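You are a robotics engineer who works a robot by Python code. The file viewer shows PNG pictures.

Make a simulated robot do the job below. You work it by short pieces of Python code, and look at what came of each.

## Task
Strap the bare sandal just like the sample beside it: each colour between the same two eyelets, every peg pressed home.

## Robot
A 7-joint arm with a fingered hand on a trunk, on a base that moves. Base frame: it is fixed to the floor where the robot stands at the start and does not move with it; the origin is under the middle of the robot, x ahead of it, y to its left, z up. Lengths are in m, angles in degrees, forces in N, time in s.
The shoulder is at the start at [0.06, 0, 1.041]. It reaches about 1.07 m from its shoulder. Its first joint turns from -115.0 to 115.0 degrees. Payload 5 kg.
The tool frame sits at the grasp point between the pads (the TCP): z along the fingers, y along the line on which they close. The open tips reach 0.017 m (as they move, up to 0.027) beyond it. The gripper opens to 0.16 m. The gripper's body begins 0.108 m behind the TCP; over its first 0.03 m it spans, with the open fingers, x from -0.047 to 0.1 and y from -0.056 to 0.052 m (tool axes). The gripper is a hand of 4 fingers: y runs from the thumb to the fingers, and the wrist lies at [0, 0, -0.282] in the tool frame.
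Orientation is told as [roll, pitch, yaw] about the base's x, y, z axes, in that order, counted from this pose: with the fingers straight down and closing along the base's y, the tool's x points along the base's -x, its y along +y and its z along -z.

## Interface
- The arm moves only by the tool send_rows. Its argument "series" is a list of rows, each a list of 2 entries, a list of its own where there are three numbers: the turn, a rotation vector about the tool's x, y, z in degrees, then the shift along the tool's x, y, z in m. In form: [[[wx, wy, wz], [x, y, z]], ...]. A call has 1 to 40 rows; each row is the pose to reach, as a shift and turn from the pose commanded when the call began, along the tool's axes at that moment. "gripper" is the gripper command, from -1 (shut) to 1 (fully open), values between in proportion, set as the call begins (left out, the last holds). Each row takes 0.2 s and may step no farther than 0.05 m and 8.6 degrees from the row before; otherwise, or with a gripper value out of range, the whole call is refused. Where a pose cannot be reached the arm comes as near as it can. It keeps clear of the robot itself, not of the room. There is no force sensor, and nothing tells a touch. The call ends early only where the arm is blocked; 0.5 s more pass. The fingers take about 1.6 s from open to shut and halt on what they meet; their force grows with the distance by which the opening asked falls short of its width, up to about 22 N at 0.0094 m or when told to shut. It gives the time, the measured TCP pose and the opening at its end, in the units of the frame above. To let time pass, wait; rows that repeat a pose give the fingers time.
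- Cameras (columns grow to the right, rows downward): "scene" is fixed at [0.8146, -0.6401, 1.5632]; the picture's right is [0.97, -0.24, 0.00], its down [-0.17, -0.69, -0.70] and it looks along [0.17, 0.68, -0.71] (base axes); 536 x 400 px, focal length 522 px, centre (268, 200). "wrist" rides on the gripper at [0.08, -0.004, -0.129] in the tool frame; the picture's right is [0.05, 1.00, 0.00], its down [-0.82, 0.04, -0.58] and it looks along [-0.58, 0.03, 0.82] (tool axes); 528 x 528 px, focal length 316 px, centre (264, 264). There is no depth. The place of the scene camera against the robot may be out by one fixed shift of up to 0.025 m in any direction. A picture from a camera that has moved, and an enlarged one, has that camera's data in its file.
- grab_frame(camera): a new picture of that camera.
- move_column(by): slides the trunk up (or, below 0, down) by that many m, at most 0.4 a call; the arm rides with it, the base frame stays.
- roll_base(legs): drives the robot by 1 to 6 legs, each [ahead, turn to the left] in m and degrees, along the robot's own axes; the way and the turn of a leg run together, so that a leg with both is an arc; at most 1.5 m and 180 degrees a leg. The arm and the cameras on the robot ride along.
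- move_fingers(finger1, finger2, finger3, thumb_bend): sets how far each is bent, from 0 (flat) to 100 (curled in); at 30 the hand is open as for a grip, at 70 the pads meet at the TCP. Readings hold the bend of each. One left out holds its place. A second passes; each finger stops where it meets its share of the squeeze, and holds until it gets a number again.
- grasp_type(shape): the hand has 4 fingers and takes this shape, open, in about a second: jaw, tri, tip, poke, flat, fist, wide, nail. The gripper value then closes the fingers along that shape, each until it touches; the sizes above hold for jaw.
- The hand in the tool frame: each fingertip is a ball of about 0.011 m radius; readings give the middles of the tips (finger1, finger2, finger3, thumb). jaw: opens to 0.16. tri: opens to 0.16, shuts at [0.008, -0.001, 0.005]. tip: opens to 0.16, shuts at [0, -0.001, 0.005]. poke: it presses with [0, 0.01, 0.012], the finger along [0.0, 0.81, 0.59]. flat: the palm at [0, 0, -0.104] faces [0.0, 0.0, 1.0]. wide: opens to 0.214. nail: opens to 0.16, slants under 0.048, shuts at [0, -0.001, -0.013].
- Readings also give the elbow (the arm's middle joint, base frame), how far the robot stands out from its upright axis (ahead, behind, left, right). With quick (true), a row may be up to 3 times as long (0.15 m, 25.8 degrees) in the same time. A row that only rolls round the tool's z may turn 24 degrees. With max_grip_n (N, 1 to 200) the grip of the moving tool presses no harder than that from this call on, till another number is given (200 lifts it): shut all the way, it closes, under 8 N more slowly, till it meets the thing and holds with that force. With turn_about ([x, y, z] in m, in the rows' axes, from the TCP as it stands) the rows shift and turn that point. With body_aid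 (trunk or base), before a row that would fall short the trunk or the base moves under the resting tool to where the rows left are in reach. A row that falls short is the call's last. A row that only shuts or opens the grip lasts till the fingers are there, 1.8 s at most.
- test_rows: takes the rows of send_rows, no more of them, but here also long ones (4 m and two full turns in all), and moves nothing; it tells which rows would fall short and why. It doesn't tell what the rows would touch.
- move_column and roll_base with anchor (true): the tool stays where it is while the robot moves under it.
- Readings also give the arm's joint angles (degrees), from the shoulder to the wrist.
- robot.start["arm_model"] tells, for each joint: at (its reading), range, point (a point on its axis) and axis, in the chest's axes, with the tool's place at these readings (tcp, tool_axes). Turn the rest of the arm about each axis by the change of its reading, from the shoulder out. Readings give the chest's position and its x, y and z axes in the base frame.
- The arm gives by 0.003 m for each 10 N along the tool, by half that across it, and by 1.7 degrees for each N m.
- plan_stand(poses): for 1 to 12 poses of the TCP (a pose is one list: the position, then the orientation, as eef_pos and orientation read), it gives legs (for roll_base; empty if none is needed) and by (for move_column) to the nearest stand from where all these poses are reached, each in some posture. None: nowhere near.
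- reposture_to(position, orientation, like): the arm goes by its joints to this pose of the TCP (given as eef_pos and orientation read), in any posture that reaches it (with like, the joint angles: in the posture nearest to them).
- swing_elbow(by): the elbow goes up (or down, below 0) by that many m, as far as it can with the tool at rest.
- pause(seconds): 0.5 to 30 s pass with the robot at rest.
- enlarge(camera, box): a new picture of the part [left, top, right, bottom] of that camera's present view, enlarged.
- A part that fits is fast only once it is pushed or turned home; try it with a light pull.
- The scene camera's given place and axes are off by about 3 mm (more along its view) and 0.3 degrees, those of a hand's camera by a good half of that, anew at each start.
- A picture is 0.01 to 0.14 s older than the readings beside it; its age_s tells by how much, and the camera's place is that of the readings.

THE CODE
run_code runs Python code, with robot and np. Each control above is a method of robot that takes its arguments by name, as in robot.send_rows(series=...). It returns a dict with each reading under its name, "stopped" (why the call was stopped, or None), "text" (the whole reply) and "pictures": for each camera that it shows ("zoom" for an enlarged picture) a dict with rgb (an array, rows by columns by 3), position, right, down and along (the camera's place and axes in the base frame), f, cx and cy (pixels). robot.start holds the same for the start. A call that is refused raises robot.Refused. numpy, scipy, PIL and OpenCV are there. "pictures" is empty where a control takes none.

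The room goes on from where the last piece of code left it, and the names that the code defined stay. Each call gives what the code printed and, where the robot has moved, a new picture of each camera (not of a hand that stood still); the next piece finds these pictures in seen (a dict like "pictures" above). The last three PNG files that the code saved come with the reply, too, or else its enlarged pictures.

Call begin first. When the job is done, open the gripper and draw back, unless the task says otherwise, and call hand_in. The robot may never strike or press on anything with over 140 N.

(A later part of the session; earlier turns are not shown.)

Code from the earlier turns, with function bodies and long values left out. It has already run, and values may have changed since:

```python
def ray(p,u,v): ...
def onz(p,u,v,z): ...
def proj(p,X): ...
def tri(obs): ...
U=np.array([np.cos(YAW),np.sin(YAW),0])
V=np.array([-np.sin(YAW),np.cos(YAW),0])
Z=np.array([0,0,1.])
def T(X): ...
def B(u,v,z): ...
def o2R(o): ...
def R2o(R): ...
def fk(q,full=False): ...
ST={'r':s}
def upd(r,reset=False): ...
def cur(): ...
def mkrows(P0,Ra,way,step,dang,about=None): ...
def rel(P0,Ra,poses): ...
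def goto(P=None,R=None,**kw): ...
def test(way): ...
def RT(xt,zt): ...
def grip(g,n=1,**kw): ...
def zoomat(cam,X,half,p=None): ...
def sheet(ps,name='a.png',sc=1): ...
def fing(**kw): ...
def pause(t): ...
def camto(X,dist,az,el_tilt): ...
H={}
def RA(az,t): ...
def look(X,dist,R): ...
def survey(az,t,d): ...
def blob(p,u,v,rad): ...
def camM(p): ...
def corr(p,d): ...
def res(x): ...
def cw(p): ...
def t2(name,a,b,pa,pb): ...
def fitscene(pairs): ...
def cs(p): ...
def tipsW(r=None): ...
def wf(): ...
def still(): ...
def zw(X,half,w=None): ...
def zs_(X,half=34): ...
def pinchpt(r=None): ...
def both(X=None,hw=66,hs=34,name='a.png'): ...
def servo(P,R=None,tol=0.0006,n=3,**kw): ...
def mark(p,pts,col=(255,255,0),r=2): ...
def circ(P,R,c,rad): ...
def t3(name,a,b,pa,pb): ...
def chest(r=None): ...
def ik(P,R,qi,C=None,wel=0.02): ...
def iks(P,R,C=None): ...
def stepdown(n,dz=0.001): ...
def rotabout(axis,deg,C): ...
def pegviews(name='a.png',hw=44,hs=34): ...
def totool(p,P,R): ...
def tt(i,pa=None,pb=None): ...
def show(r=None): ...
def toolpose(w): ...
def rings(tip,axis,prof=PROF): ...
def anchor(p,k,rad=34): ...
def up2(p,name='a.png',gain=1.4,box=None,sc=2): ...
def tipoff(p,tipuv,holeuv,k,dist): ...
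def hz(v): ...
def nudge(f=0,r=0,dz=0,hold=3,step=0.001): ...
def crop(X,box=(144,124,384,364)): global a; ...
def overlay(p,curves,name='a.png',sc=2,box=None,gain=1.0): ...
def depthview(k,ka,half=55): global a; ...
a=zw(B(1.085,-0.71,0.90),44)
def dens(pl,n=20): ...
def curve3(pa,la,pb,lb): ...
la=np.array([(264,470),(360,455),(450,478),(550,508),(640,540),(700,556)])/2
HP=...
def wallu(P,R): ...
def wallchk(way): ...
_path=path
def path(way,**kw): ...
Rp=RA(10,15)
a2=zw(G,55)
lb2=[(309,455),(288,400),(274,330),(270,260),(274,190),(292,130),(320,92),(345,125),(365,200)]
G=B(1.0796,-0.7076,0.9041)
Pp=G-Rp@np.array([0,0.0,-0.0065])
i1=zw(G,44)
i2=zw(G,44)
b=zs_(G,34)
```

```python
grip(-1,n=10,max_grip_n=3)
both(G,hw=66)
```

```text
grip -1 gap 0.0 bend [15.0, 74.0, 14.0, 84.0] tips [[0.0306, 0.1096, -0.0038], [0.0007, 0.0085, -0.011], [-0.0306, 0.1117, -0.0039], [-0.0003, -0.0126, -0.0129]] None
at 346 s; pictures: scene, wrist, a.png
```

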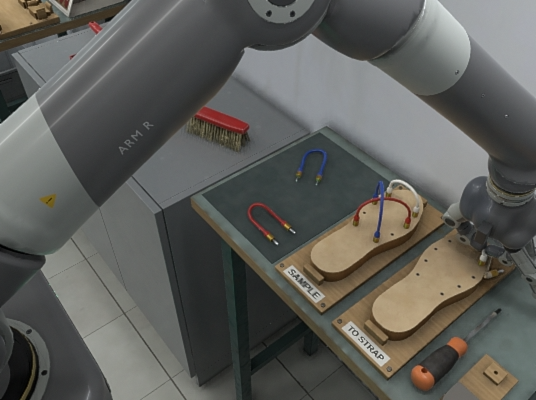

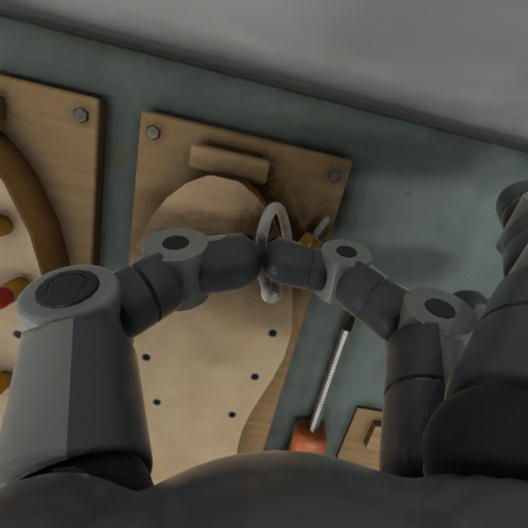

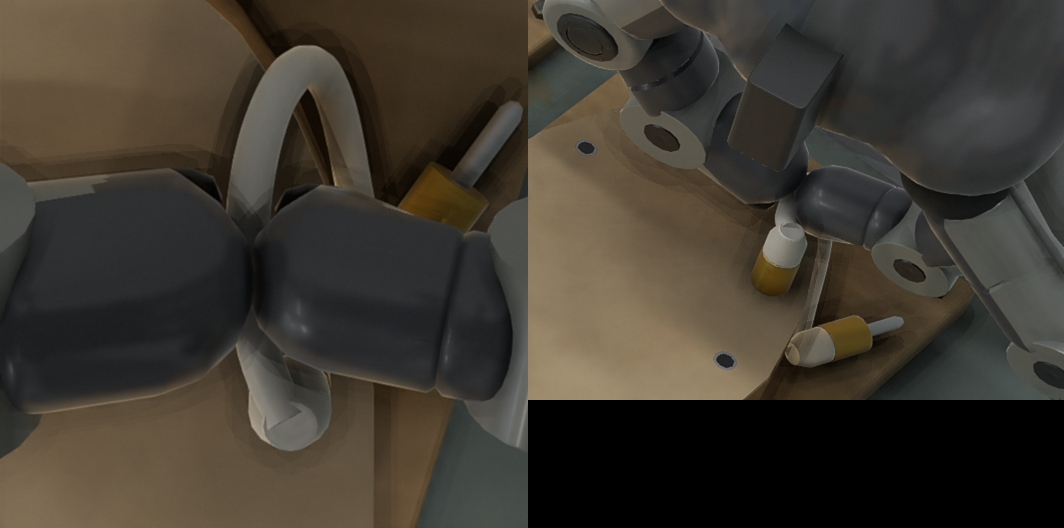

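```python
HG=H['R4']+Z*0.019
GO=np.array([0,0,-0.0055])
def orbit(hg,rad,az,el,R):
    a_,e_=np.radians(az),np.radians(el)
    X=hg+rad*B(np.cos(e_)*np.cos(a_),np.cos(e_)*np.sin(a_),np.sin(e_))
    return X-R@GO,R
path([orbit(HG,0.019,22,10,RA(10,22)),orbit(HG,0.020,20,35,RA(10,33))],step=0.002,dang=2,hold=2)
both(pinchpt(),hw=88,name='a.png')
path([orbit(HG,0.021,18,50,RA(10,43)),orbit(HG,0.022,18,65,RA(10,55))],step=0.002,dang=2,hold=2)
both(pinchpt(),hw=88,name='b.png')
```

```text
t 348.5 uvz [ 1.0813 -0.7091  0.9141] ori [-0.3, 32.7, -145.4] gap 0.0 stop None q [22.1, 44.7, 5.5, 97.4, 48.4, 17.1, 7.6] | cmd-meas [ 0.1828 -0.1339  0.7116] 0.47
    elbow [ 0.6628 -0.6709  1.4364]
t 351.2 uvz [ 1.0756 -0.7122  0.9235] ori [0.1, 54.8, -145.3] gap 0.0 stop None q [71.7, 74.9, 64.0, 110.1, 35.6, -23.5, -4.9] | cmd-meas [0.781  0.4215 1.2368] 0.24
    elbow [ 0.5387 -0.9081  1.2719]
at 351 s; pictures: scene, wrist, a.png, b.png
```

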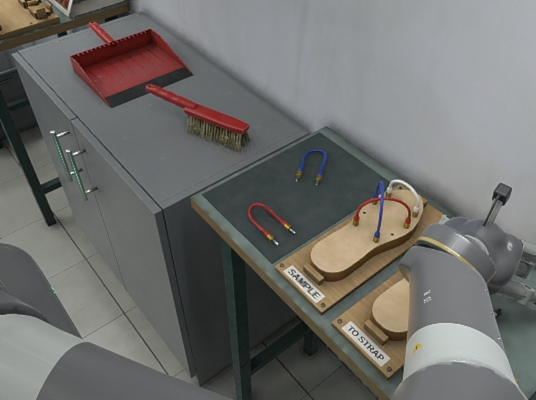

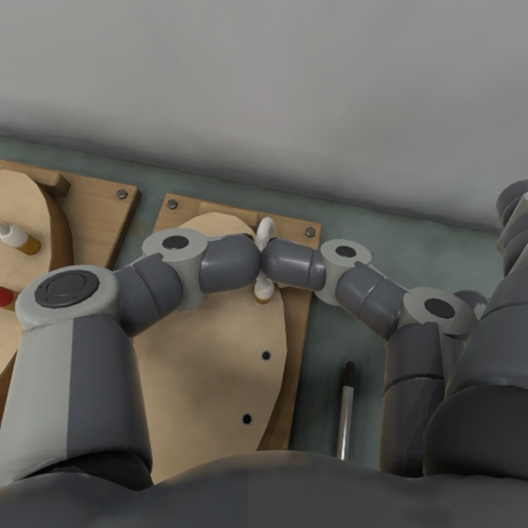

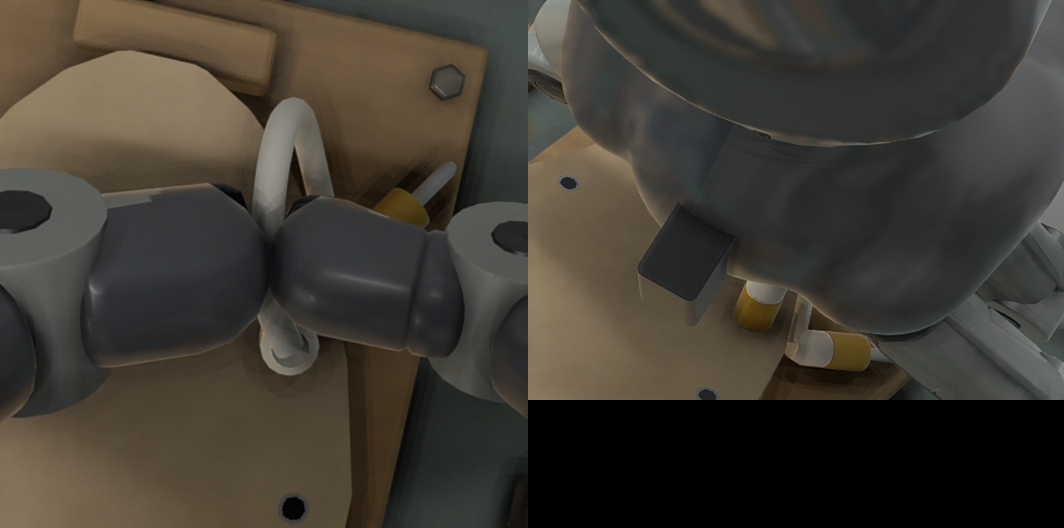

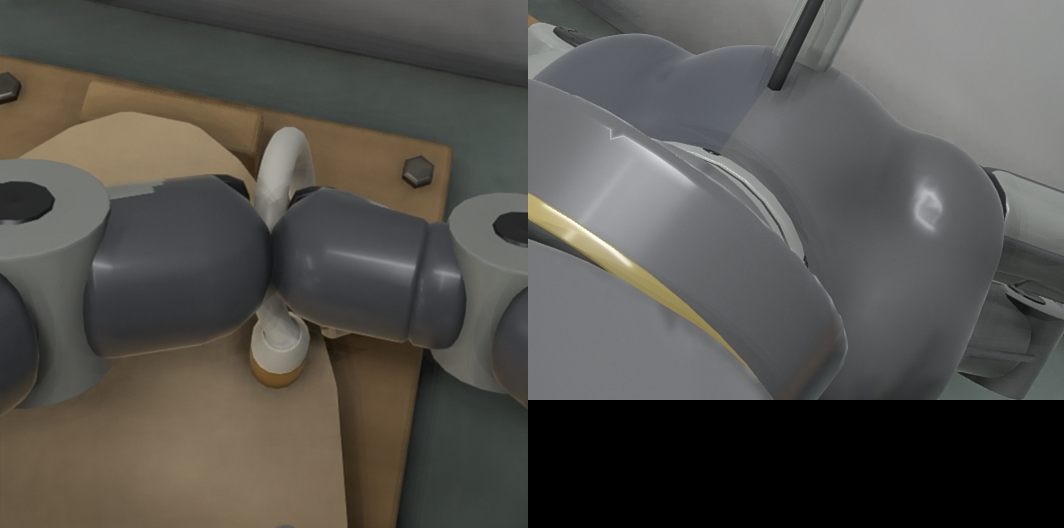

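```python
Pk,Rk=ST['P'].copy(),ST['R'].copy()
r=upd(robot.swing_elbow(by=0.15),True);show();print(r['text'][-300:])
a,b=both(pinchpt(),hw=88,name='b.png')
```

```text
t 354.1 uvz [ 1.0754 -0.7125  0.9235] ori [-0.1, 54.9, -145.5] gap 0.0 stop None q [39.8, 48.4, 20.5, 110.0, -34.9, -31.7, 103.0] | cmd-meas [0. 0. 0.] 0.0
    elbow [ 0.6357 -0.7505  1.418 ]
3.0]
elbow: [0.8897, -0.4193, 1.418]
trunk travel left (down, up): [-0.799, 0.191]
robot x, y, heading: [0.5284, -0.3738, 24.4]
stands out: [0.799, 0.302, 0.345, 0.345]
chest position: [0.529, -0.3746, 1.1897]
chest axes: [[0.9105, 0.4136, -0.0001], [-0.4136, 0.9105, 0.0003], [0.0002, -0.0002, 1.0]]
at 354 s; pictures: scene, wrist, b.png
```

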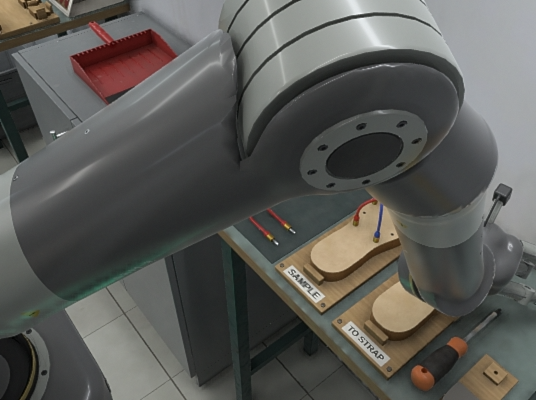

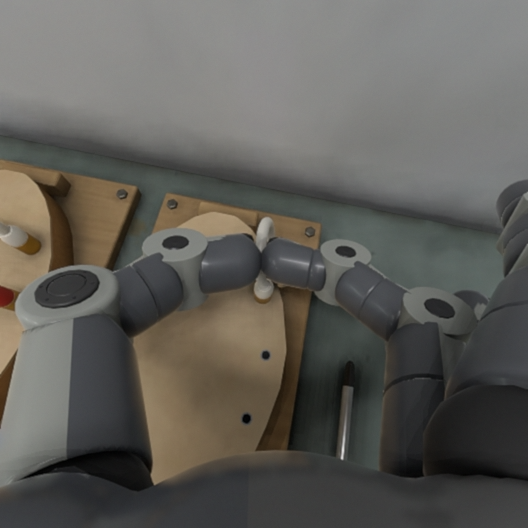

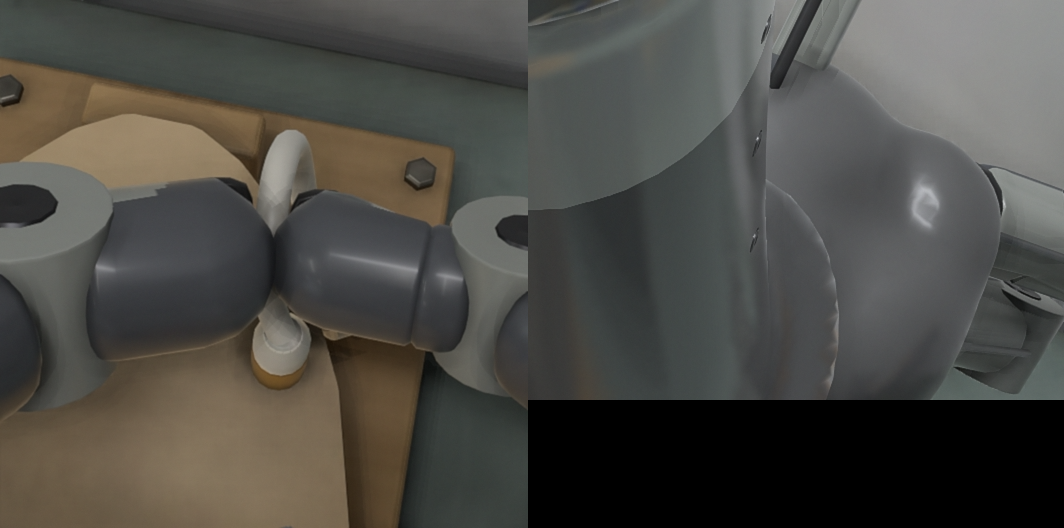

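```python
grip(-1,n=3,max_grip_n=1.5)
ims=[]
for rad in (0.030,0.038):
    path([orbit(HG,rad,15,70,RA(10,55))],step=0.002,dang=2,hold=2);print(ST['r']['fingertips'])
    ims.append(zw(pinchpt(),88))
sheet(ims)
```

```text
grip -1 gap 0.0 bend [9.0, 75.0, 7.0, 84.0] tips [[0.0303, 0.117, -0.0078], [0.0007, 0.0085, -0.011], [-0.0299, 0.1167, -0.0078], [0.0001, -0.0139, -0.0123]] None
t 356.7 uvz [ 1.077  -0.7107  0.9333] ori [-0.1, 54.8, -145.4] gap 0.0 stop None q [40.0, 47.4, 21.2, 110.1, -35.5, -30.5, 103.3] | cmd-meas [ 0.4245 -1.2346 -0.3111] 0.28
    elbow [ 0.6334 -0.7513  1.427 ]
[[0.0308, 0.118, -0.0091], [0.0002, 0.0069, -0.0104], [-0.0298, 0.1143, -0.007], [0.0001, -0.0125, -0.0141]]
t 358.0 uvz [ 1.0803 -0.7103  0.9417] ori [-0.1, 54.8, -145.4] gap 0.0 stop None q [40.4, 46.7, 21.9, 109.9, -36.4, -29.4, 103.9] | cmd-meas [-0.1854 -0.9122 -1.1936] 0.28
    elbow [ 0.6309 -0.7466  1.4264]
[[0.0308, 0.118, -0.0091], [0.0002, 0.0069, -0.0104], [-0.0298, 0.1143, -0.007], [0.0001, -0.0125, -0.0141]]
at 358 s; pictures: scene, wrist, a.png
```

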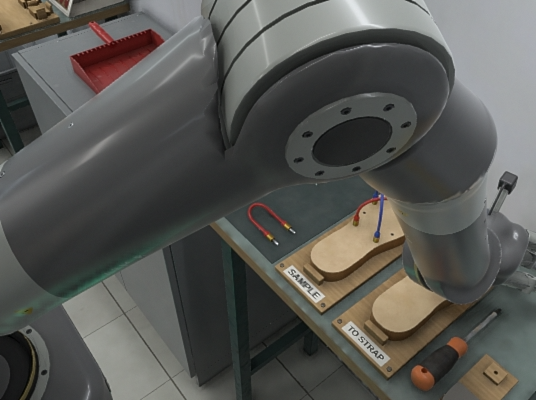

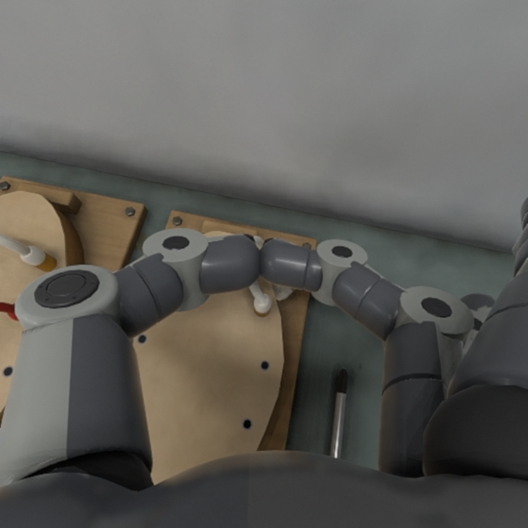

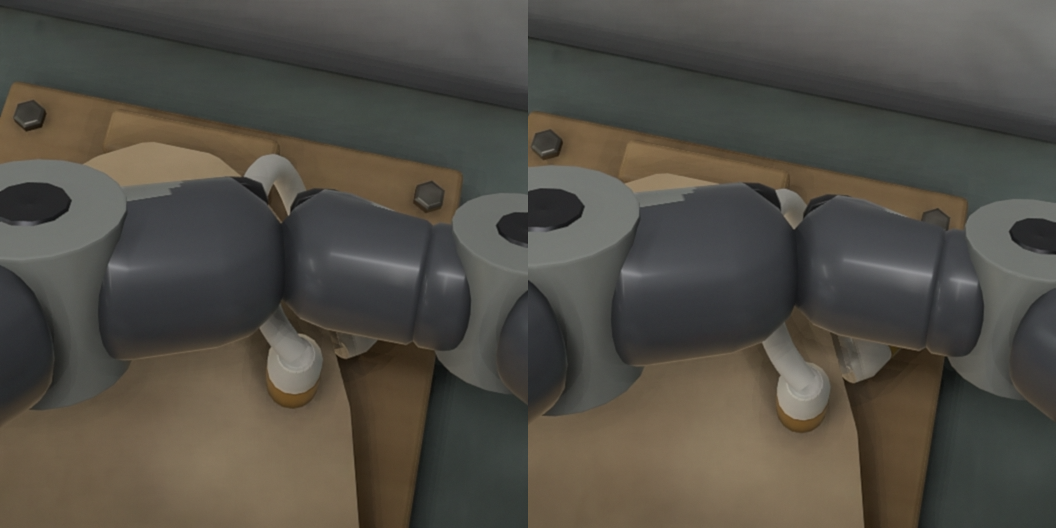

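```python
grip(-0.8,n=4,max_grip_n=200)
goto(B(1.06,-0.712,1.01),RA(12,55),step=0.015)
upd(robot.grasp_type(shape='tip'));grip(-0.82,n=10)
G=B(1.0785,-0.7079,0.9045);Rp=RA(15,55)
BO=np.array([0,-0.0005,0.0045])
Pp=G-Rp@BO;print(T(Pp))
goto(Pp+Z*0.028,Rp,step=0.012,hold=3)
a2=zw(G,55);sheet([a2])
```

```text
grip -0.8 gap 0.0155 bend [2.0, 71.0, 3.0, 57.0] tips [[0.0303, 0.1237, -0.0139], [-0.0006, 0.0177, -0.0116], [-0.0298, 0.1221, -0.0122], [-0.0005, -0.0212, -0.0143]] None
t 361.1 uvz [ 1.0612 -0.7109  1.0103] ori [0.4, 54.8, -143.4] gap 0.0155 stop None q [47.7, 37.8, 28.7, 114.2, -49.2, -23.9, 113.1] | cmd-meas [-1.1566 -1.1406 -0.3   ] 0.38
    elbow [ 0.5791 -0.7459  1.4735]
grip -0.82 gap 0.0152 bend [2.0, 66.0, 1.0, 66.0] tips [[0.0296, 0.124, -0.0147], [-0.0005, 0.0176, 0.0056], [-0.0301, 0.1245, -0.0152], [0.0002, -0.0198, 0.0039]] None
[ 1.0751 -0.7093  0.9071]
t 368.8 uvz [ 1.0769 -0.7079  0.9368] ori [-0.1, 55.1, -140.6] gap 0.0151 stop None q [44.8, 48.9, 25.3, 108.6, -48.4, -28.4, 108.0] | cmd-meas [-1.8235 -1.4168 -1.7189] 0.12
    elbow [ 0.6223 -0.7701  1.4195]
at 369 s; pictures: scene, wrist, a.png
```

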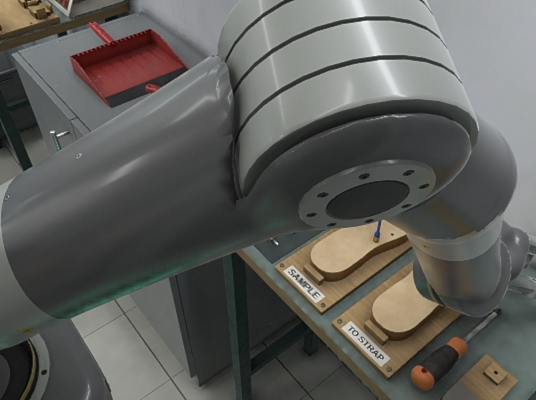

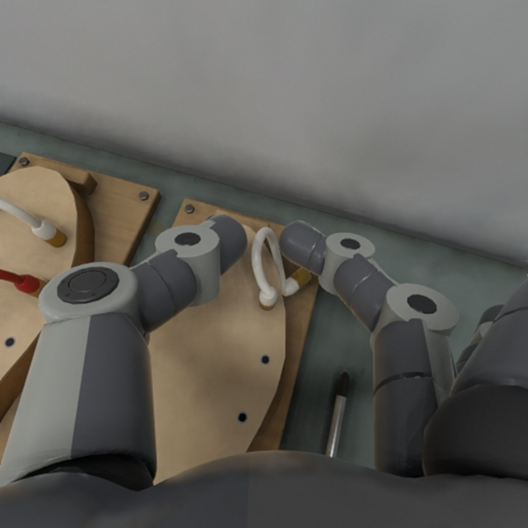

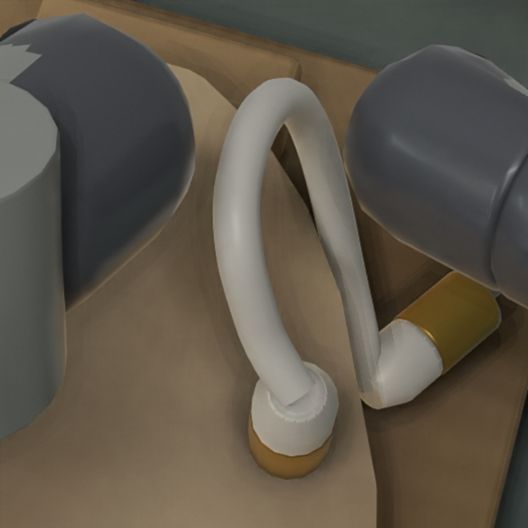

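```python
grip(-0.2,n=6)
a1=zw(G,55)
goto(Pp+Z*0.035-V*0.045-U*0.005,Rp,step=0.012,hold=3)
a2=zw(G,55);sheet([a1,a2])
```

```text
grip -0.2 gap 0.0633 bend [2.0, 54.0, 1.0, 54.0] tips [[0.0296, 0.124, -0.0147], [0.0003, 0.0418, 0.0067], [-0.0301, 0.1245, -0.0152], [-0.0007, -0.0451, 0.0039]] None
t 372.3 uvz [ 1.0691 -0.7538  0.9426] ori [-0.2, 55.1, -140.6] gap 0.0632 stop None q [50.4, 49.6, 26.8, 106.0, -61.7, -27.2, 117.0] | cmd-meas [ 1.0092 -0.5337 -0.5189] 0.16
    elbow [ 0.6002 -0.793   1.4112]
at 372 s; pictures: scene, wrist, a.png
```

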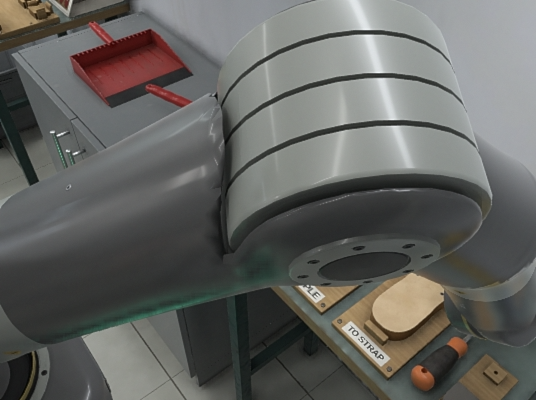

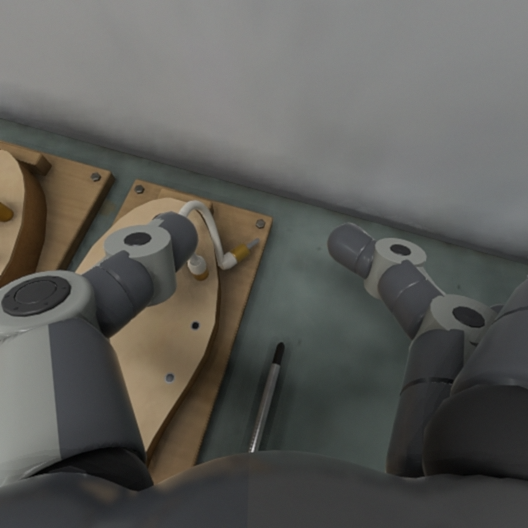

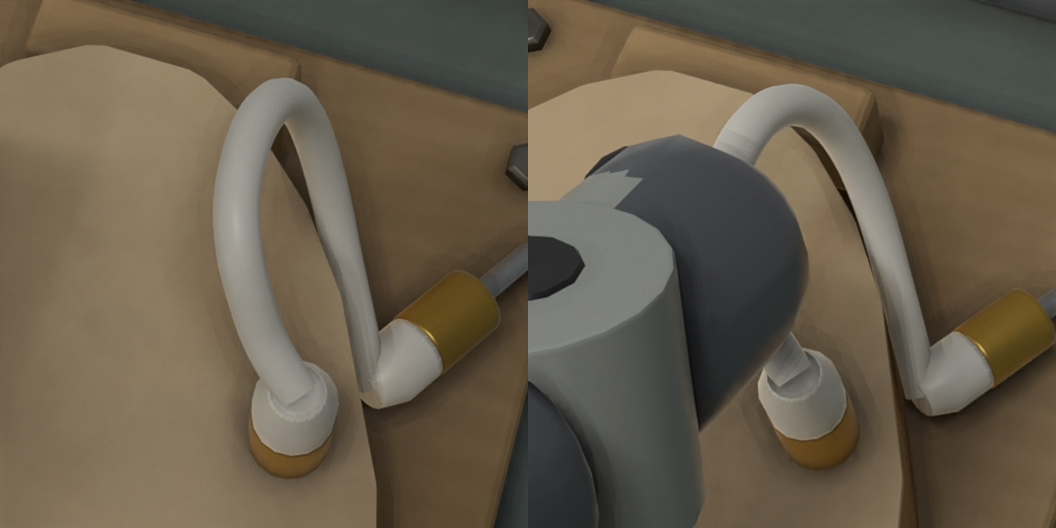

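```python
grip(0.55,n=6)
a2=zw(G,55);sheet([a1,a2])
```

```text
grip 0.55 gap 0.1236 bend [2.0, 39.0, 1.0, 39.0] tips [[0.0296, 0.124, -0.0147], [-0.0004, 0.0716, 0.0062], [-0.0301, 0.1245, -0.0152], [0.0002, -0.0751, 0.0036]] None
at 375 s; pictures: scene, wrist, a.png
```

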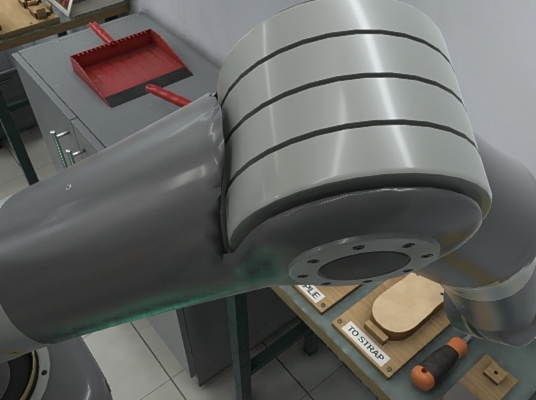

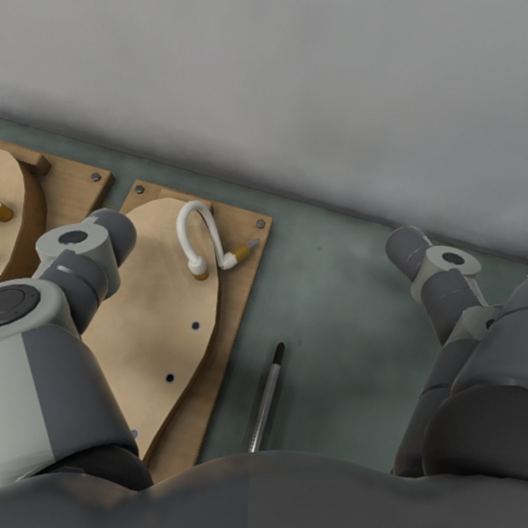

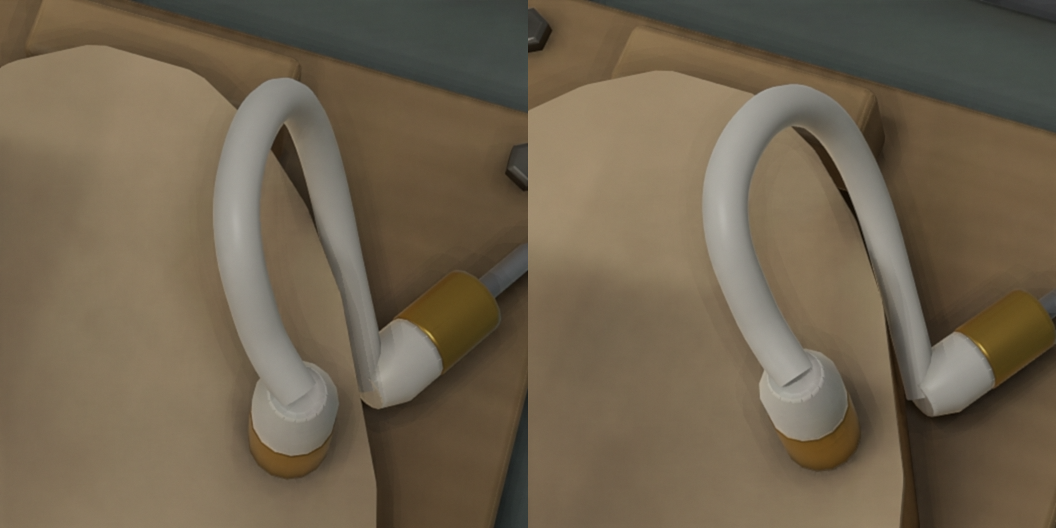

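```python
def anchor_pt(p,uv,X):
    q=dict(p);q['position']=p['position']+X-onz(p,*uv,X[2]);return q
la=[(296,397),(270,358),(250,305),(238,240),(238,185),(252,135),(285,102),(318,150),(338,230),(357,310),(372,385)]
lb=np.array([(797,378),(765,332),(738,275),(725,205),(735,155),(765,115),(800,105),(840,135),(870,205),(895,290),(922,390)])-[528,0]
C=curve3(a1,la,a2,lb)
print('R4 check',T(tri([(a1,290,440),(a2,819-528,432)])[0]))
```

```text
(296, 397) [ 1.0617 -0.7162  0.9122] 0.02
(270, 358) [ 1.0645 -0.7122  0.9151] 0.04
(250, 305) [ 1.068  -0.7086  0.9203] 0.0
(238, 240) [ 1.0734 -0.7055  0.9245] 0.05
(238, 185) [ 1.0793 -0.7036  0.9249] 0.02
(252, 135) [ 1.0867 -0.7031  0.9223] 0.02
(285, 102) [ 1.0944 -0.7049  0.9164] 0.08
(318, 150) [ 1.0946 -0.7097  0.9055] 0.01
(338, 230) [ 1.0648 -0.7164  0.9576] 0.04
(357, 310) [ 1.0814 -0.72    0.8895] 0.02
(372, 385) [ 1.0536 -0.7229  0.9541] 0.04
R4 check [ 1.0607 -0.7167  0.8951]
at 375 s; pictures: none, as the robot has not moved
```

```python
def tubecentre(p,uv,dirn,w=34):
    """centre of the pale tube across direction dirn near uv"""
    im=p['rgb'].astype(float);ch=(im[...,0]-im[...,2])/(im.sum(2)+30)
    n=np.array([-dirn[1],dirn[0]],float);n/=np.linalg.norm(n);t=np.arange(-w,w+1)
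    from scipy.ndimage import map_coordinates,gaussian_filter
    v=map_coordinates(gaussian_filter(ch,1),[uv[1]+n[1]*t,uv[0]+n[0]*t],order=1)
    m=v<0.085;i=w
    lo=i
    while lo>0 and m[lo-1]:lo-=1
    hi=i
    while hi<2*w and m[hi+1]:hi+=1
    return np.array(uv)+n*(t[lo]+t[hi])/2+0.5,hi-lo
def refine(p,pl):
    pl=np.array(pl,float);out=[]
    for i,q in enumerate(pl):
        d=pl[min(i+1,len(pl)-1)]-pl[max(i-1,0)];c,wd=tubecentre(p,q,d);out.append(c);print(c.round(1),wd,end='; ')
    print();return np.array(out)
la2=refine(a1,[(285,102),(302,118),(313,140),(322,165),(330,195),(338,230)])
lb2=refine(a2,np.array([(800,105),(820,114),(838,133),(852,160),(864,190),(877,228),(885,255)])-[528,0])
C=curve3(a1,la2,a2,lb2)
```

```text
[282.8 105.4] 60; [307.7 114.6] 33; [314.9 139.9] 39; [323.  165.4] 39; [330.5 195.5] 38; [338.  230.6] 37; 
[272.1 106.4] 42; [293.1 113.7] 38; [310.9 133.2] 37; [326.3 159.7] 36; [339.8 189.3] 37; [352.8 227.4] 37; [360.9 254.5] 35; 
[282.7585 105.4128] [ 1.1009 -0.7034  0.9017] 0.02
[307.7329 114.6442] [ 1.0943 -0.7078  0.9151] 0.01
[314.8802 139.9127] [ 1.0958 -0.7089  0.9056] 0.02
[322.9777 165.3523] [ 1.0948 -0.7106  0.9011] 0.02
[330.5 195.5] [ 1.093  -0.7125  0.8964] 0.02
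[338.0126 230.6114] [ 1.0902 -0.7147  0.8923] 0.01
at 375 s; pictures: none, as the robot has not moved
```

```python
grip(-0.66,n=8)
G=B(1.096,-0.7082,0.908);Rp=RA(15,55)
Pp=G-Rp@BO-Rp[:,1]*0.002;print(T(Pp))
goto(Pp+Z*0.033,Rp,step=0.012,hold=2)
goto(Pp+Z*0.012,Rp,step=0.005,hold=2)
i1=zw(G,55)
goto(Pp,Rp,step=0.003,hold=3)
i2=zw(G,55)
sheet([i1,overlay(i2,[[G]],name=None,sc=1)])
```

```text
grip -0.66 gap 0.0259 bend [2.0, 64.0, 2.0, 63.0] tips [[0.0296, 0.124, -0.0147], [-0.0006, 0.0226, 0.0067], [-0.0301, 0.1245, -0.0152], [0.0002, -0.0263, 0.0041]] None
[ 1.0921 -0.7077  0.9106]
t 379.7 uvz [ 1.0929 -0.708   0.9465] ori [-0.1, 55.1, -140.6] gap 0.0259 stop None q [44.4, 49.0, 26.3, 106.0, -51.5, -25.7, 110.7] | cmd-meas [-0.8635  0.2638 -2.9189] 0.12
    elbow [ 0.6235 -0.7701  1.4161]
t 381.1 uvz [ 1.0925 -0.7072  0.9237] ori [-0.1, 55.1, -140.5] gap 0.0259 stop None q [43.4, 51.6, 25.0, 105.3, -48.8, -27.6, 108.0] | cmd-meas [-0.4339 -0.4815 -1.1189] 0.14
    elbow [ 0.6339 -0.7699  1.4015]
t 382.6 uvz [ 1.0927 -0.7085  0.9096] ori [-0.1, 55.1, -140.6] gap 0.0259 stop None q [42.8, 53.1, 24.3, 104.6, -47.4, -28.4, 106.6] | cmd-meas [-0.6147  0.8098  0.9811] 0.12
    elbow [ 0.6411 -0.7708  1.3938]
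at 383 s; pictures: scene, wrist, a.png
```

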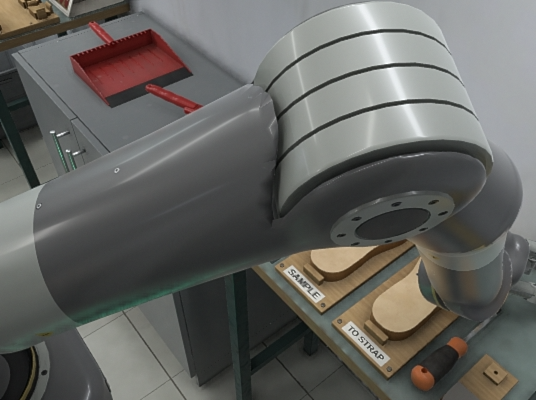

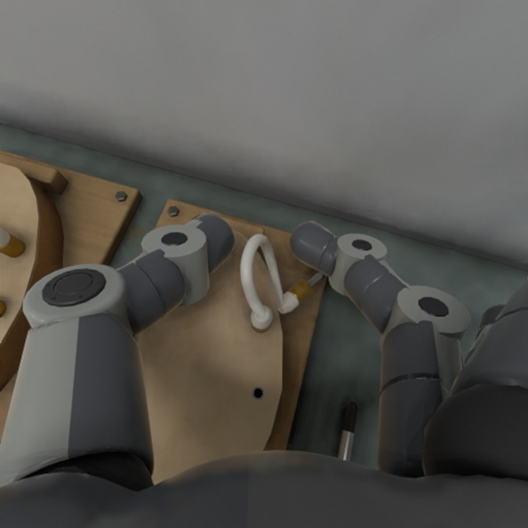

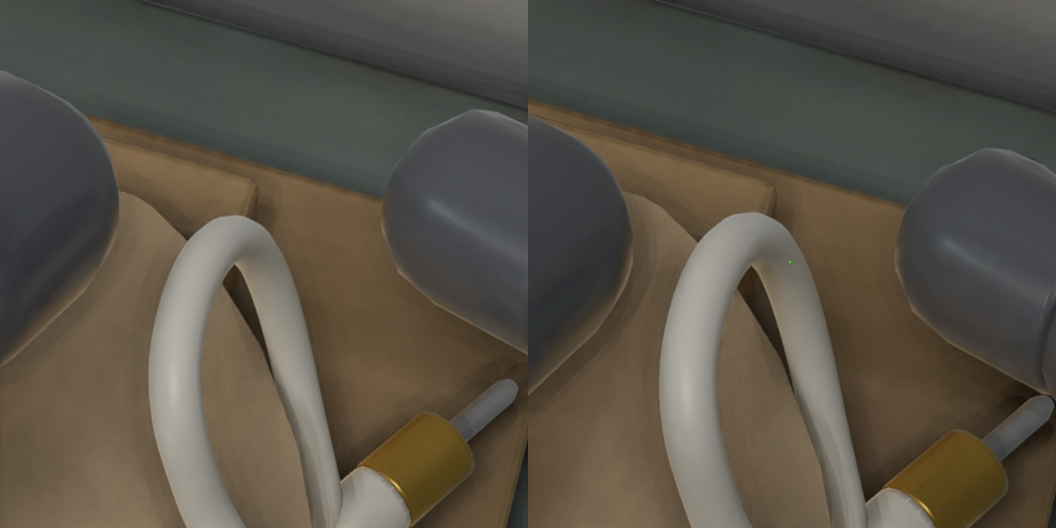

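```python
nudge(-1.5,1.0,0)
grip(-1,n=10,max_grip_n=5)
i1=zw(G,55)
nudge(-3,0,6,step=0.002);print(ST['r']['fingertips'])
i2=zw(G,55)
sheet([i1,i2])
```

```text
grip -1 gap 0.0002 bend [23.0, 69.0, 23.0, 70.0] tips [[0.0304, 0.1002, 0.001], [-0.0001, 0.0113, 0.0079], [-0.0299, 0.1006, 0.0019], [0.0, -0.0137, 0.0051]] None
[[0.0304, 0.1002, 0.001], [-0.0001, 0.0113, 0.0079], [-0.0299, 0.1006, 0.0019], [0.0, -0.0137, 0.0051]]
at 388 s; pictures: scene, wrist, a.png
```

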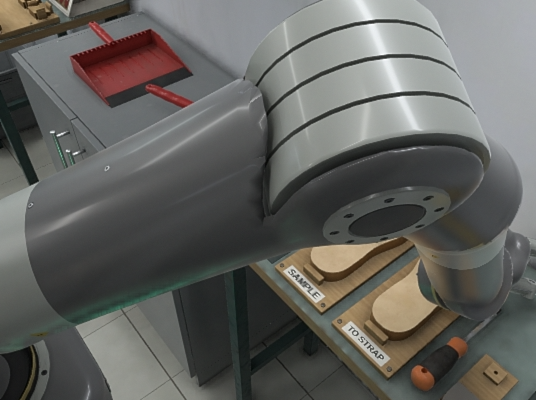

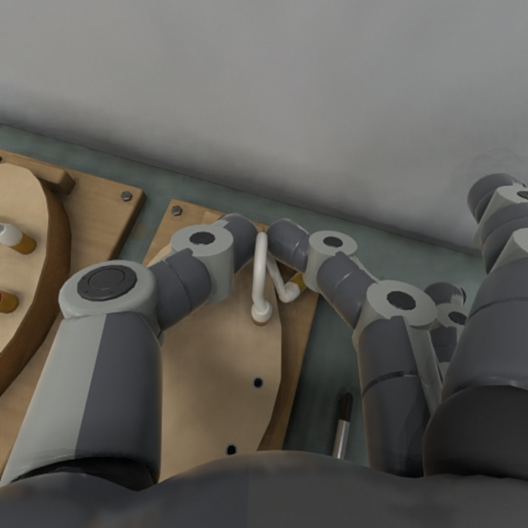

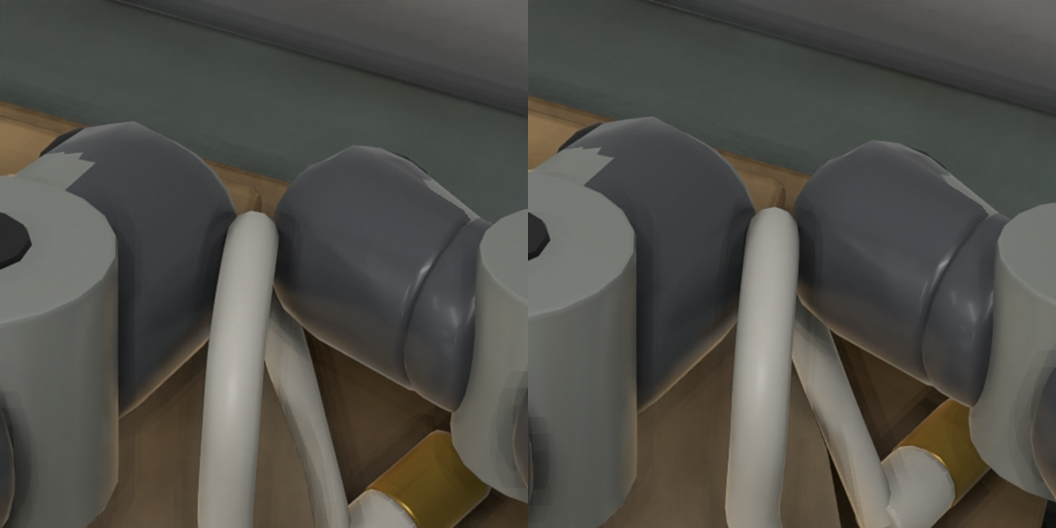

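```python
GO=np.array([0,-0.001,0.006])
X=ST['P']+ST['R']@GO;d=T(X-HG);print(d,np.linalg.norm(d),np.degrees(np.arctan2(d[1],d[0])),np.degrees(np.arcsin(d[2]/np.linalg.norm(d))))
grip(-1,n=2,max_grip_n=3)
path([orbit(HG,0.037,12,30,RA(15,62))],step=0.002,dang=2,hold=2);print(ST['r']['fingertips'])
i1=zw(pinchpt()-Z*0.02,88)
path([orbit(HG,0.041,12,52,RA(15,70))],step=0.002,dang=2,hold=2);print(ST['r']['fingertips'])
i2=zw(pinchpt()-Z*0.02,88)
sheet([i1,i2])
```

```text
[0.0293 0.0078 0.0052] 0.030798258521046343 14.905614809538193 9.695684009613357
grip -1 gap 0.0002 bend [18.0, 69.0, 18.0, 70.0] tips [[0.0303, 0.1064, -0.0009], [-0.0001, 0.0113, 0.0079], [-0.0298, 0.1055, -0.0008], [-0.0006, -0.015, 0.0047]] None
t 391.1 uvz [ 1.0908 -0.7095  0.9302] ori [-0.3, 61.9, -140.6] gap 0.0002 stop None q [45.3, 53.2, 24.9, 107.0, -43.2, -37.9, 105.3] | cmd-meas [-1.1784 -1.559  -0.9304] 0.24
    elbow [ 0.6323 -0.7843  1.3926]
[[0.0307, 0.1101, -0.0028], [-0.0001, 0.0113, 0.0079], [-0.0305, 0.1112, -0.004], [0.0001, -0.0135, 0.0052]]
t 393.3 uvz [ 1.0826 -0.7116  0.9436] ori [0.0, 69.7, -140.6] gap 0.0002 stop None q [49.2, 55.7, 26.7, 109.5, -39.0, -48.7, 102.4] | cmd-meas [ 0.0441 -0.9752 -1.2867] 0.32
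    elbow [ 0.6205 -0.8056  1.3779]
[[0.0307, 0.1101, -0.0028], [-0.0001, 0.0113, 0.0079], [-0.0305, 0.1112, -0.004], [0.0001, -0.0135, 0.0052]]
at 394 s; pictures: scene, wrist, a.png
```

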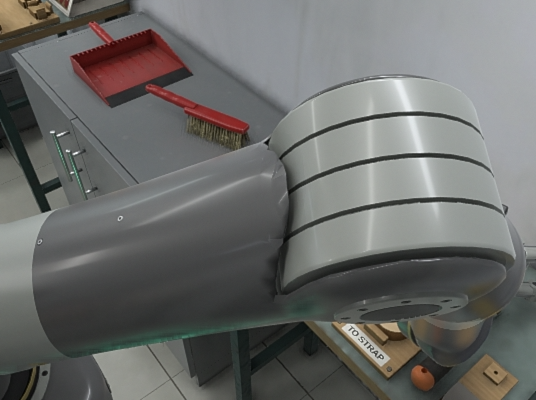

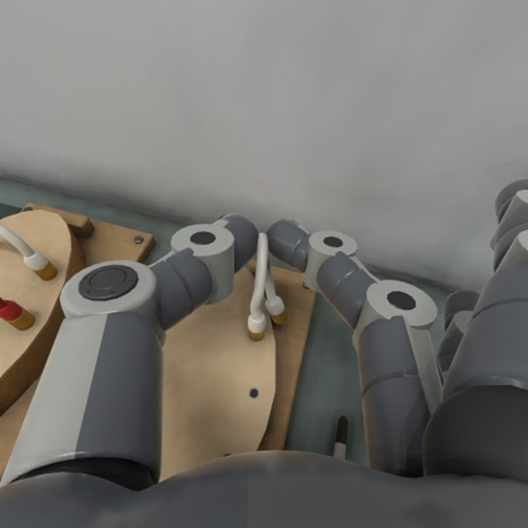

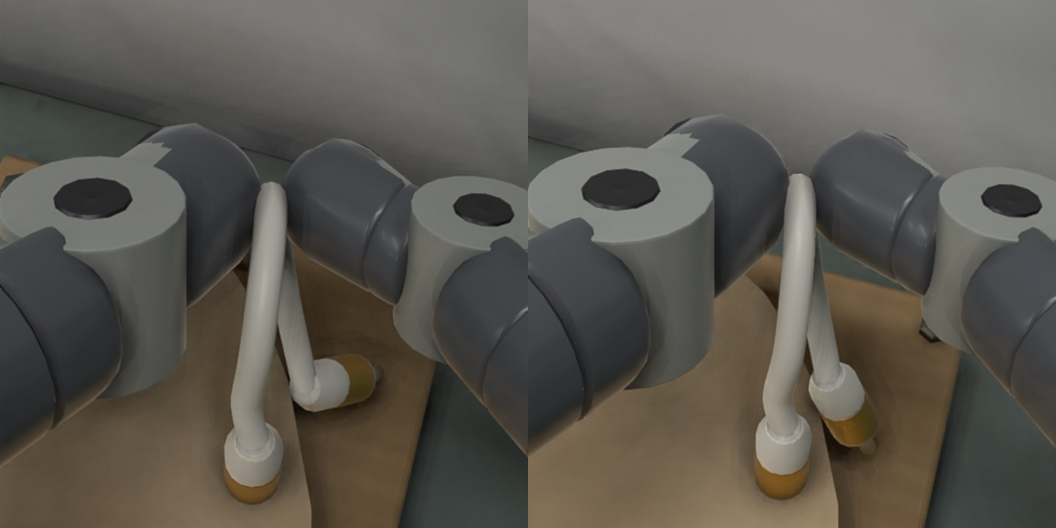

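```python
path([orbit(HG,0.044,12,75,RA(15,72))],step=0.002,dang=2,hold=2);print(ST['r']['fingertips'])
i1=zw(pinchpt()-Z*0.03,88)
path([orbit(HG,0.046,12,97,RA(15,74))],step=0.002,dang=2,hold=3);print(ST['r']['fingertips'])
i2=zw(pinchpt()-Z*0.03,88)
sheet([i1,i2])
```

```text
t 396.2 uvz [ 1.0688 -0.7149  0.9533] ori [-0.1, 72.1, -140.5] gap 0.0002 stop None q [51.6, 55.4, 27.5, 112.1, -38.2, -52.5, 101.8] | cmd-meas [ 0.2263 -0.6012 -0.9924] 0.14
    elbow [ 0.613  -0.8151  1.3785]
[[0.0307, 0.1101, -0.0028], [-0.0001, 0.0113, 0.0079], [-0.0305, 0.1112, -0.004], [-0.0006, -0.014, 0.0065]]
t 398.7 uvz [ 1.0541 -0.7177  0.9555] ori [0.1, 73.9, -140.2] gap 0.0002 stop None q [54.1, 55.7, 27.9, 114.1, -39.1, -55.7, 101.6] | cmd-meas [-1.7461 -1.2929 -0.2363] 0.23
    elbow [ 0.5996 -0.823   1.3777]
[[0.0307, 0.1101, -0.0028], [-0.0001, 0.0113, 0.0079], [-0.0305, 0.1112, -0.004], [-0.0006, -0.014, 0.0065]]
at 399 s; pictures: scene, wrist, a.png
```

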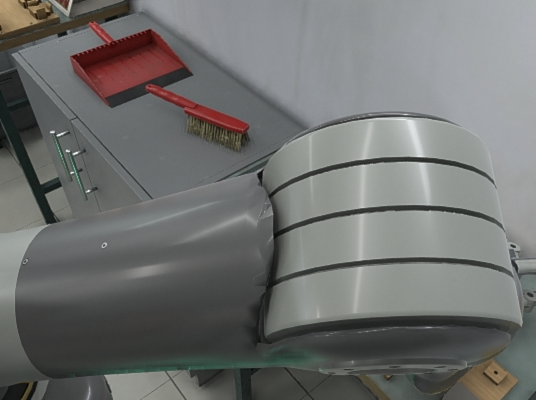

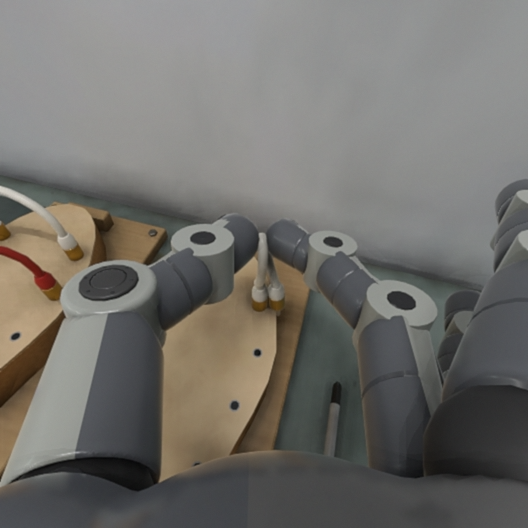

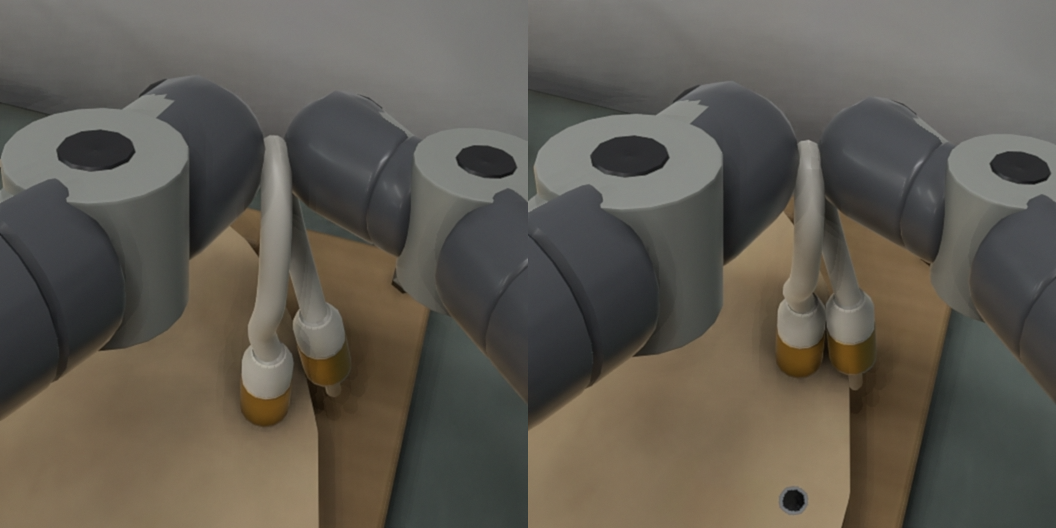

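```python
def track(way,wel=0.02):
    q=np.array(ST['r']['joint angles'])
    ps=mkrows(ST['P'],ST['R'],way,0.05,10)
    for P,R in ps:
        q,e=ik(P,R,q,wel=wel);z=T(R[:,2]);print(np.degrees(np.arccos(-z[2])).round(0),np.degrees(np.arctan2(T(R[:,0])[1],T(R[:,0])[0])).round(0),q,e)
Pq=B(1.06,-0.69,0.955)
track([(Pq,RA(15,55)),(Pq,RA(-20,45)),(Pq,RA(-75,32))])
print(iks(Pq,RA(-75,32)),iks(Pq,RA(-60,32)),iks(Pq,RA(0,30)))
```

```text
64.0 15.0 [ 26.2  45.2   0.  114.8 -34.6 -59.  122.7] 0.0
55.0 15.0 [ 22.6  41.    0.  113.4 -44.9 -43.1 127.2] 0.0
53.0 6.0 [ 18.9  38.9   0.  115.7 -32.5 -36.  121.1] 0.0
50.0 -3.0 [ 14.8  37.3   0.  116.5 -16.6 -29.  111.9] 0.0
47.0 -12.0 [ 10.8  36.5   0.  115.9   5.6 -23.   96.7] 0.0
45.0 -20.0 [  7.1  36.4   0.  113.8  37.5 -19.7  72.8] 0.0
43.0 -30.0 [  4.3  37.    0.  110.9  68.6 -20.8  52.3] 0.0
41.0 -40.0 [  2.   38.1   0.  107.   95.3 -25.2  37.3] 0.0
39.0 -49.0 [  0.3  39.7   0.  102.2 115.4 -31.9  29.6] 0.0
36.0 -58.0 [ -0.8  41.8   0.   96.5 130.6 -39.9  26.9] 0.0
34.0 -66.0 [ -1.4  44.5   0.   90.2 142.7 -48.7  27.6] 0.0
32.0 -75.0 [ -1.4  47.5   0.   83.1 153.  -58.   30.3] 0.0
[array([-12.1,  48.6, -16.1,  83.1, -41.3,  52.6, 172. ]), array([ -1.4,  47.5,   0. ,  83.1, 153. , -58. ,  30.3]), array([ -27.9,   55.6,  -41.8,   83.1, -164. ,  -49.1,   -1.1])] [array([ -5.2,  43.3,  -7.1,  91.7, -52. ,  41.6, 172. ]), array([ -0.1,  43.1,   0. ,  91.7, 143.6, -44.4,  18.4]), array([ -29.3,   51.7,  -42.5,   91.7, -164. ,  -34.6,  -22.7])] [array([ 13.5,  37. ,   0. , 102.7,  28. ,  14.9,  43.4]), array([  13.5,   37. ,   -0. ,  102.7, -144.5,  -14.9, -129.2]), array([ 28.7,  38.6,  19.5, 102.7, 164. , -13.6, -85. ])]
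at 399 s; pictures: none, as the robot has not moved
```

```python
path([orbit(HG,0.047,12,92,RA(10,60))],step=0.002,dang=2,hold=2);print(ST['r']['fingertips'])
i1=zw(pinchpt()-Z*0.03,88)
path([orbit(HG,0.047,12,92,RA(-15,54))],step=0.002,dang=2.5,hold=2);print(ST['r']['fingertips'])
i2=zw(pinchpt()-Z*0.03,88)
sheet([i1,i2]);sheet([zs_(HG+Z*0.02,34)],'b.png')
```

```text
t 401.0 uvz [ 1.058  -0.7157  0.9581] ori [0.0, 59.9, -145.5] gap 0.0002 stop None q [46.7, 45.8, 25.6, 115.4, -32.6, -37.1, 99.9] | cmd-meas [-1.4067 -1.962  -0.1759] 0.1
    elbow [ 0.6063 -0.7663  1.4296]
[[0.0307, 0.1101, -0.0028], [-0.0001, 0.0113, 0.0079], [-0.0305, 0.1112, -0.004], [-0.0006, -0.014, 0.0065]]
t 404.0 uvz [ 1.0584 -0.7145  0.9572] ori [-0.3, 53.8, -170.4] gap 0.0002 stop None q [21.7, 38.4, 11.1, 118.6, 20.0, -35.9, 85.5] | cmd-meas [-1.8173 -0.9179  1.2508] 0.43
    elbow [ 0.64   -0.6536  1.4679]
[[0.0307, 0.1101, -0.0028], [-0.0001, 0.0113, 0.0079], [-0.0305, 0.1112, -0.004], [-0.0006, -0.014, 0.0065]]
at 406 s; pictures: scene, wrist, a.png, b.png
```

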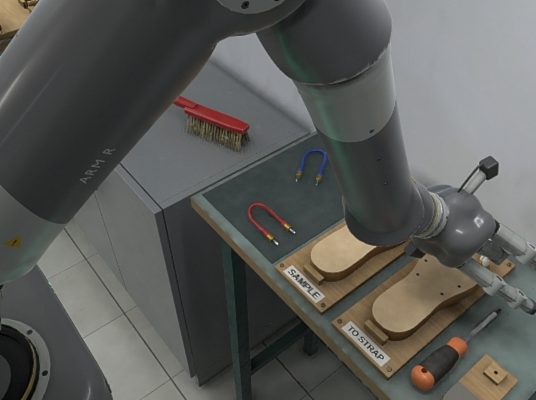

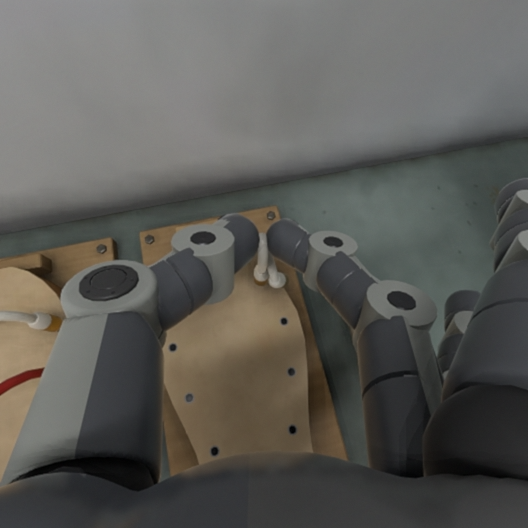

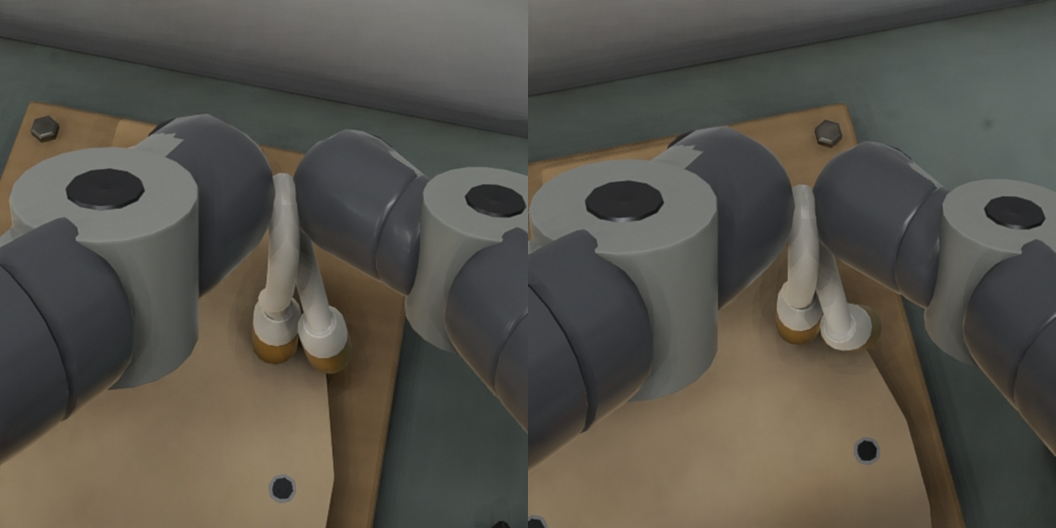

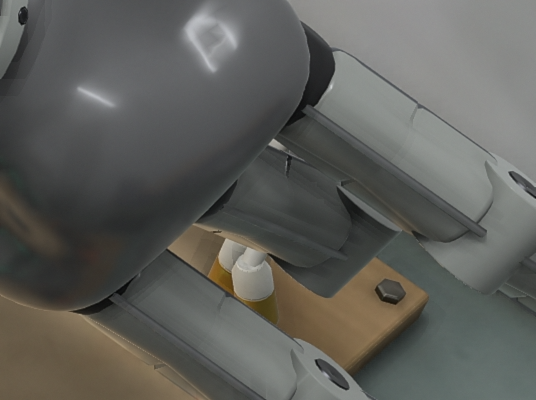

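```python
path([orbit(HG,0.047,12,95,RA(25,58))],step=0.002,dang=2.5,hold=2)
i1=zw(pinchpt()-Z*0.03,88)
grip(-1,n=8,max_grip_n=1)
i2=zw(pinchpt()-Z*0.03,88)
sheet([i1,i2])
```

```text
t 409.7 uvz [ 1.057 -0.718  0.959] ori [-0.1, 57.8, -130.5] gap 0.0002 stop None q [59.7, 52.9, 37.7, 106.7, -82.7, -25.8, 124.2] | cmd-meas [-2.1088 -1.3259 -1.0466] 0.22
    elbow [ 0.5686 -0.8291  1.4024]
grip -1 gap 0.0002 bend [6.0, 69.0, 5.0, 70.0] tips [[0.0299, 0.1182, -0.0089], [-0.0001, 0.0113, 0.0079], [-0.0306, 0.1196, -0.0117], [0.0005, -0.0157, 0.0058]] None
at 411 s; pictures: scene, wrist, a.png
```

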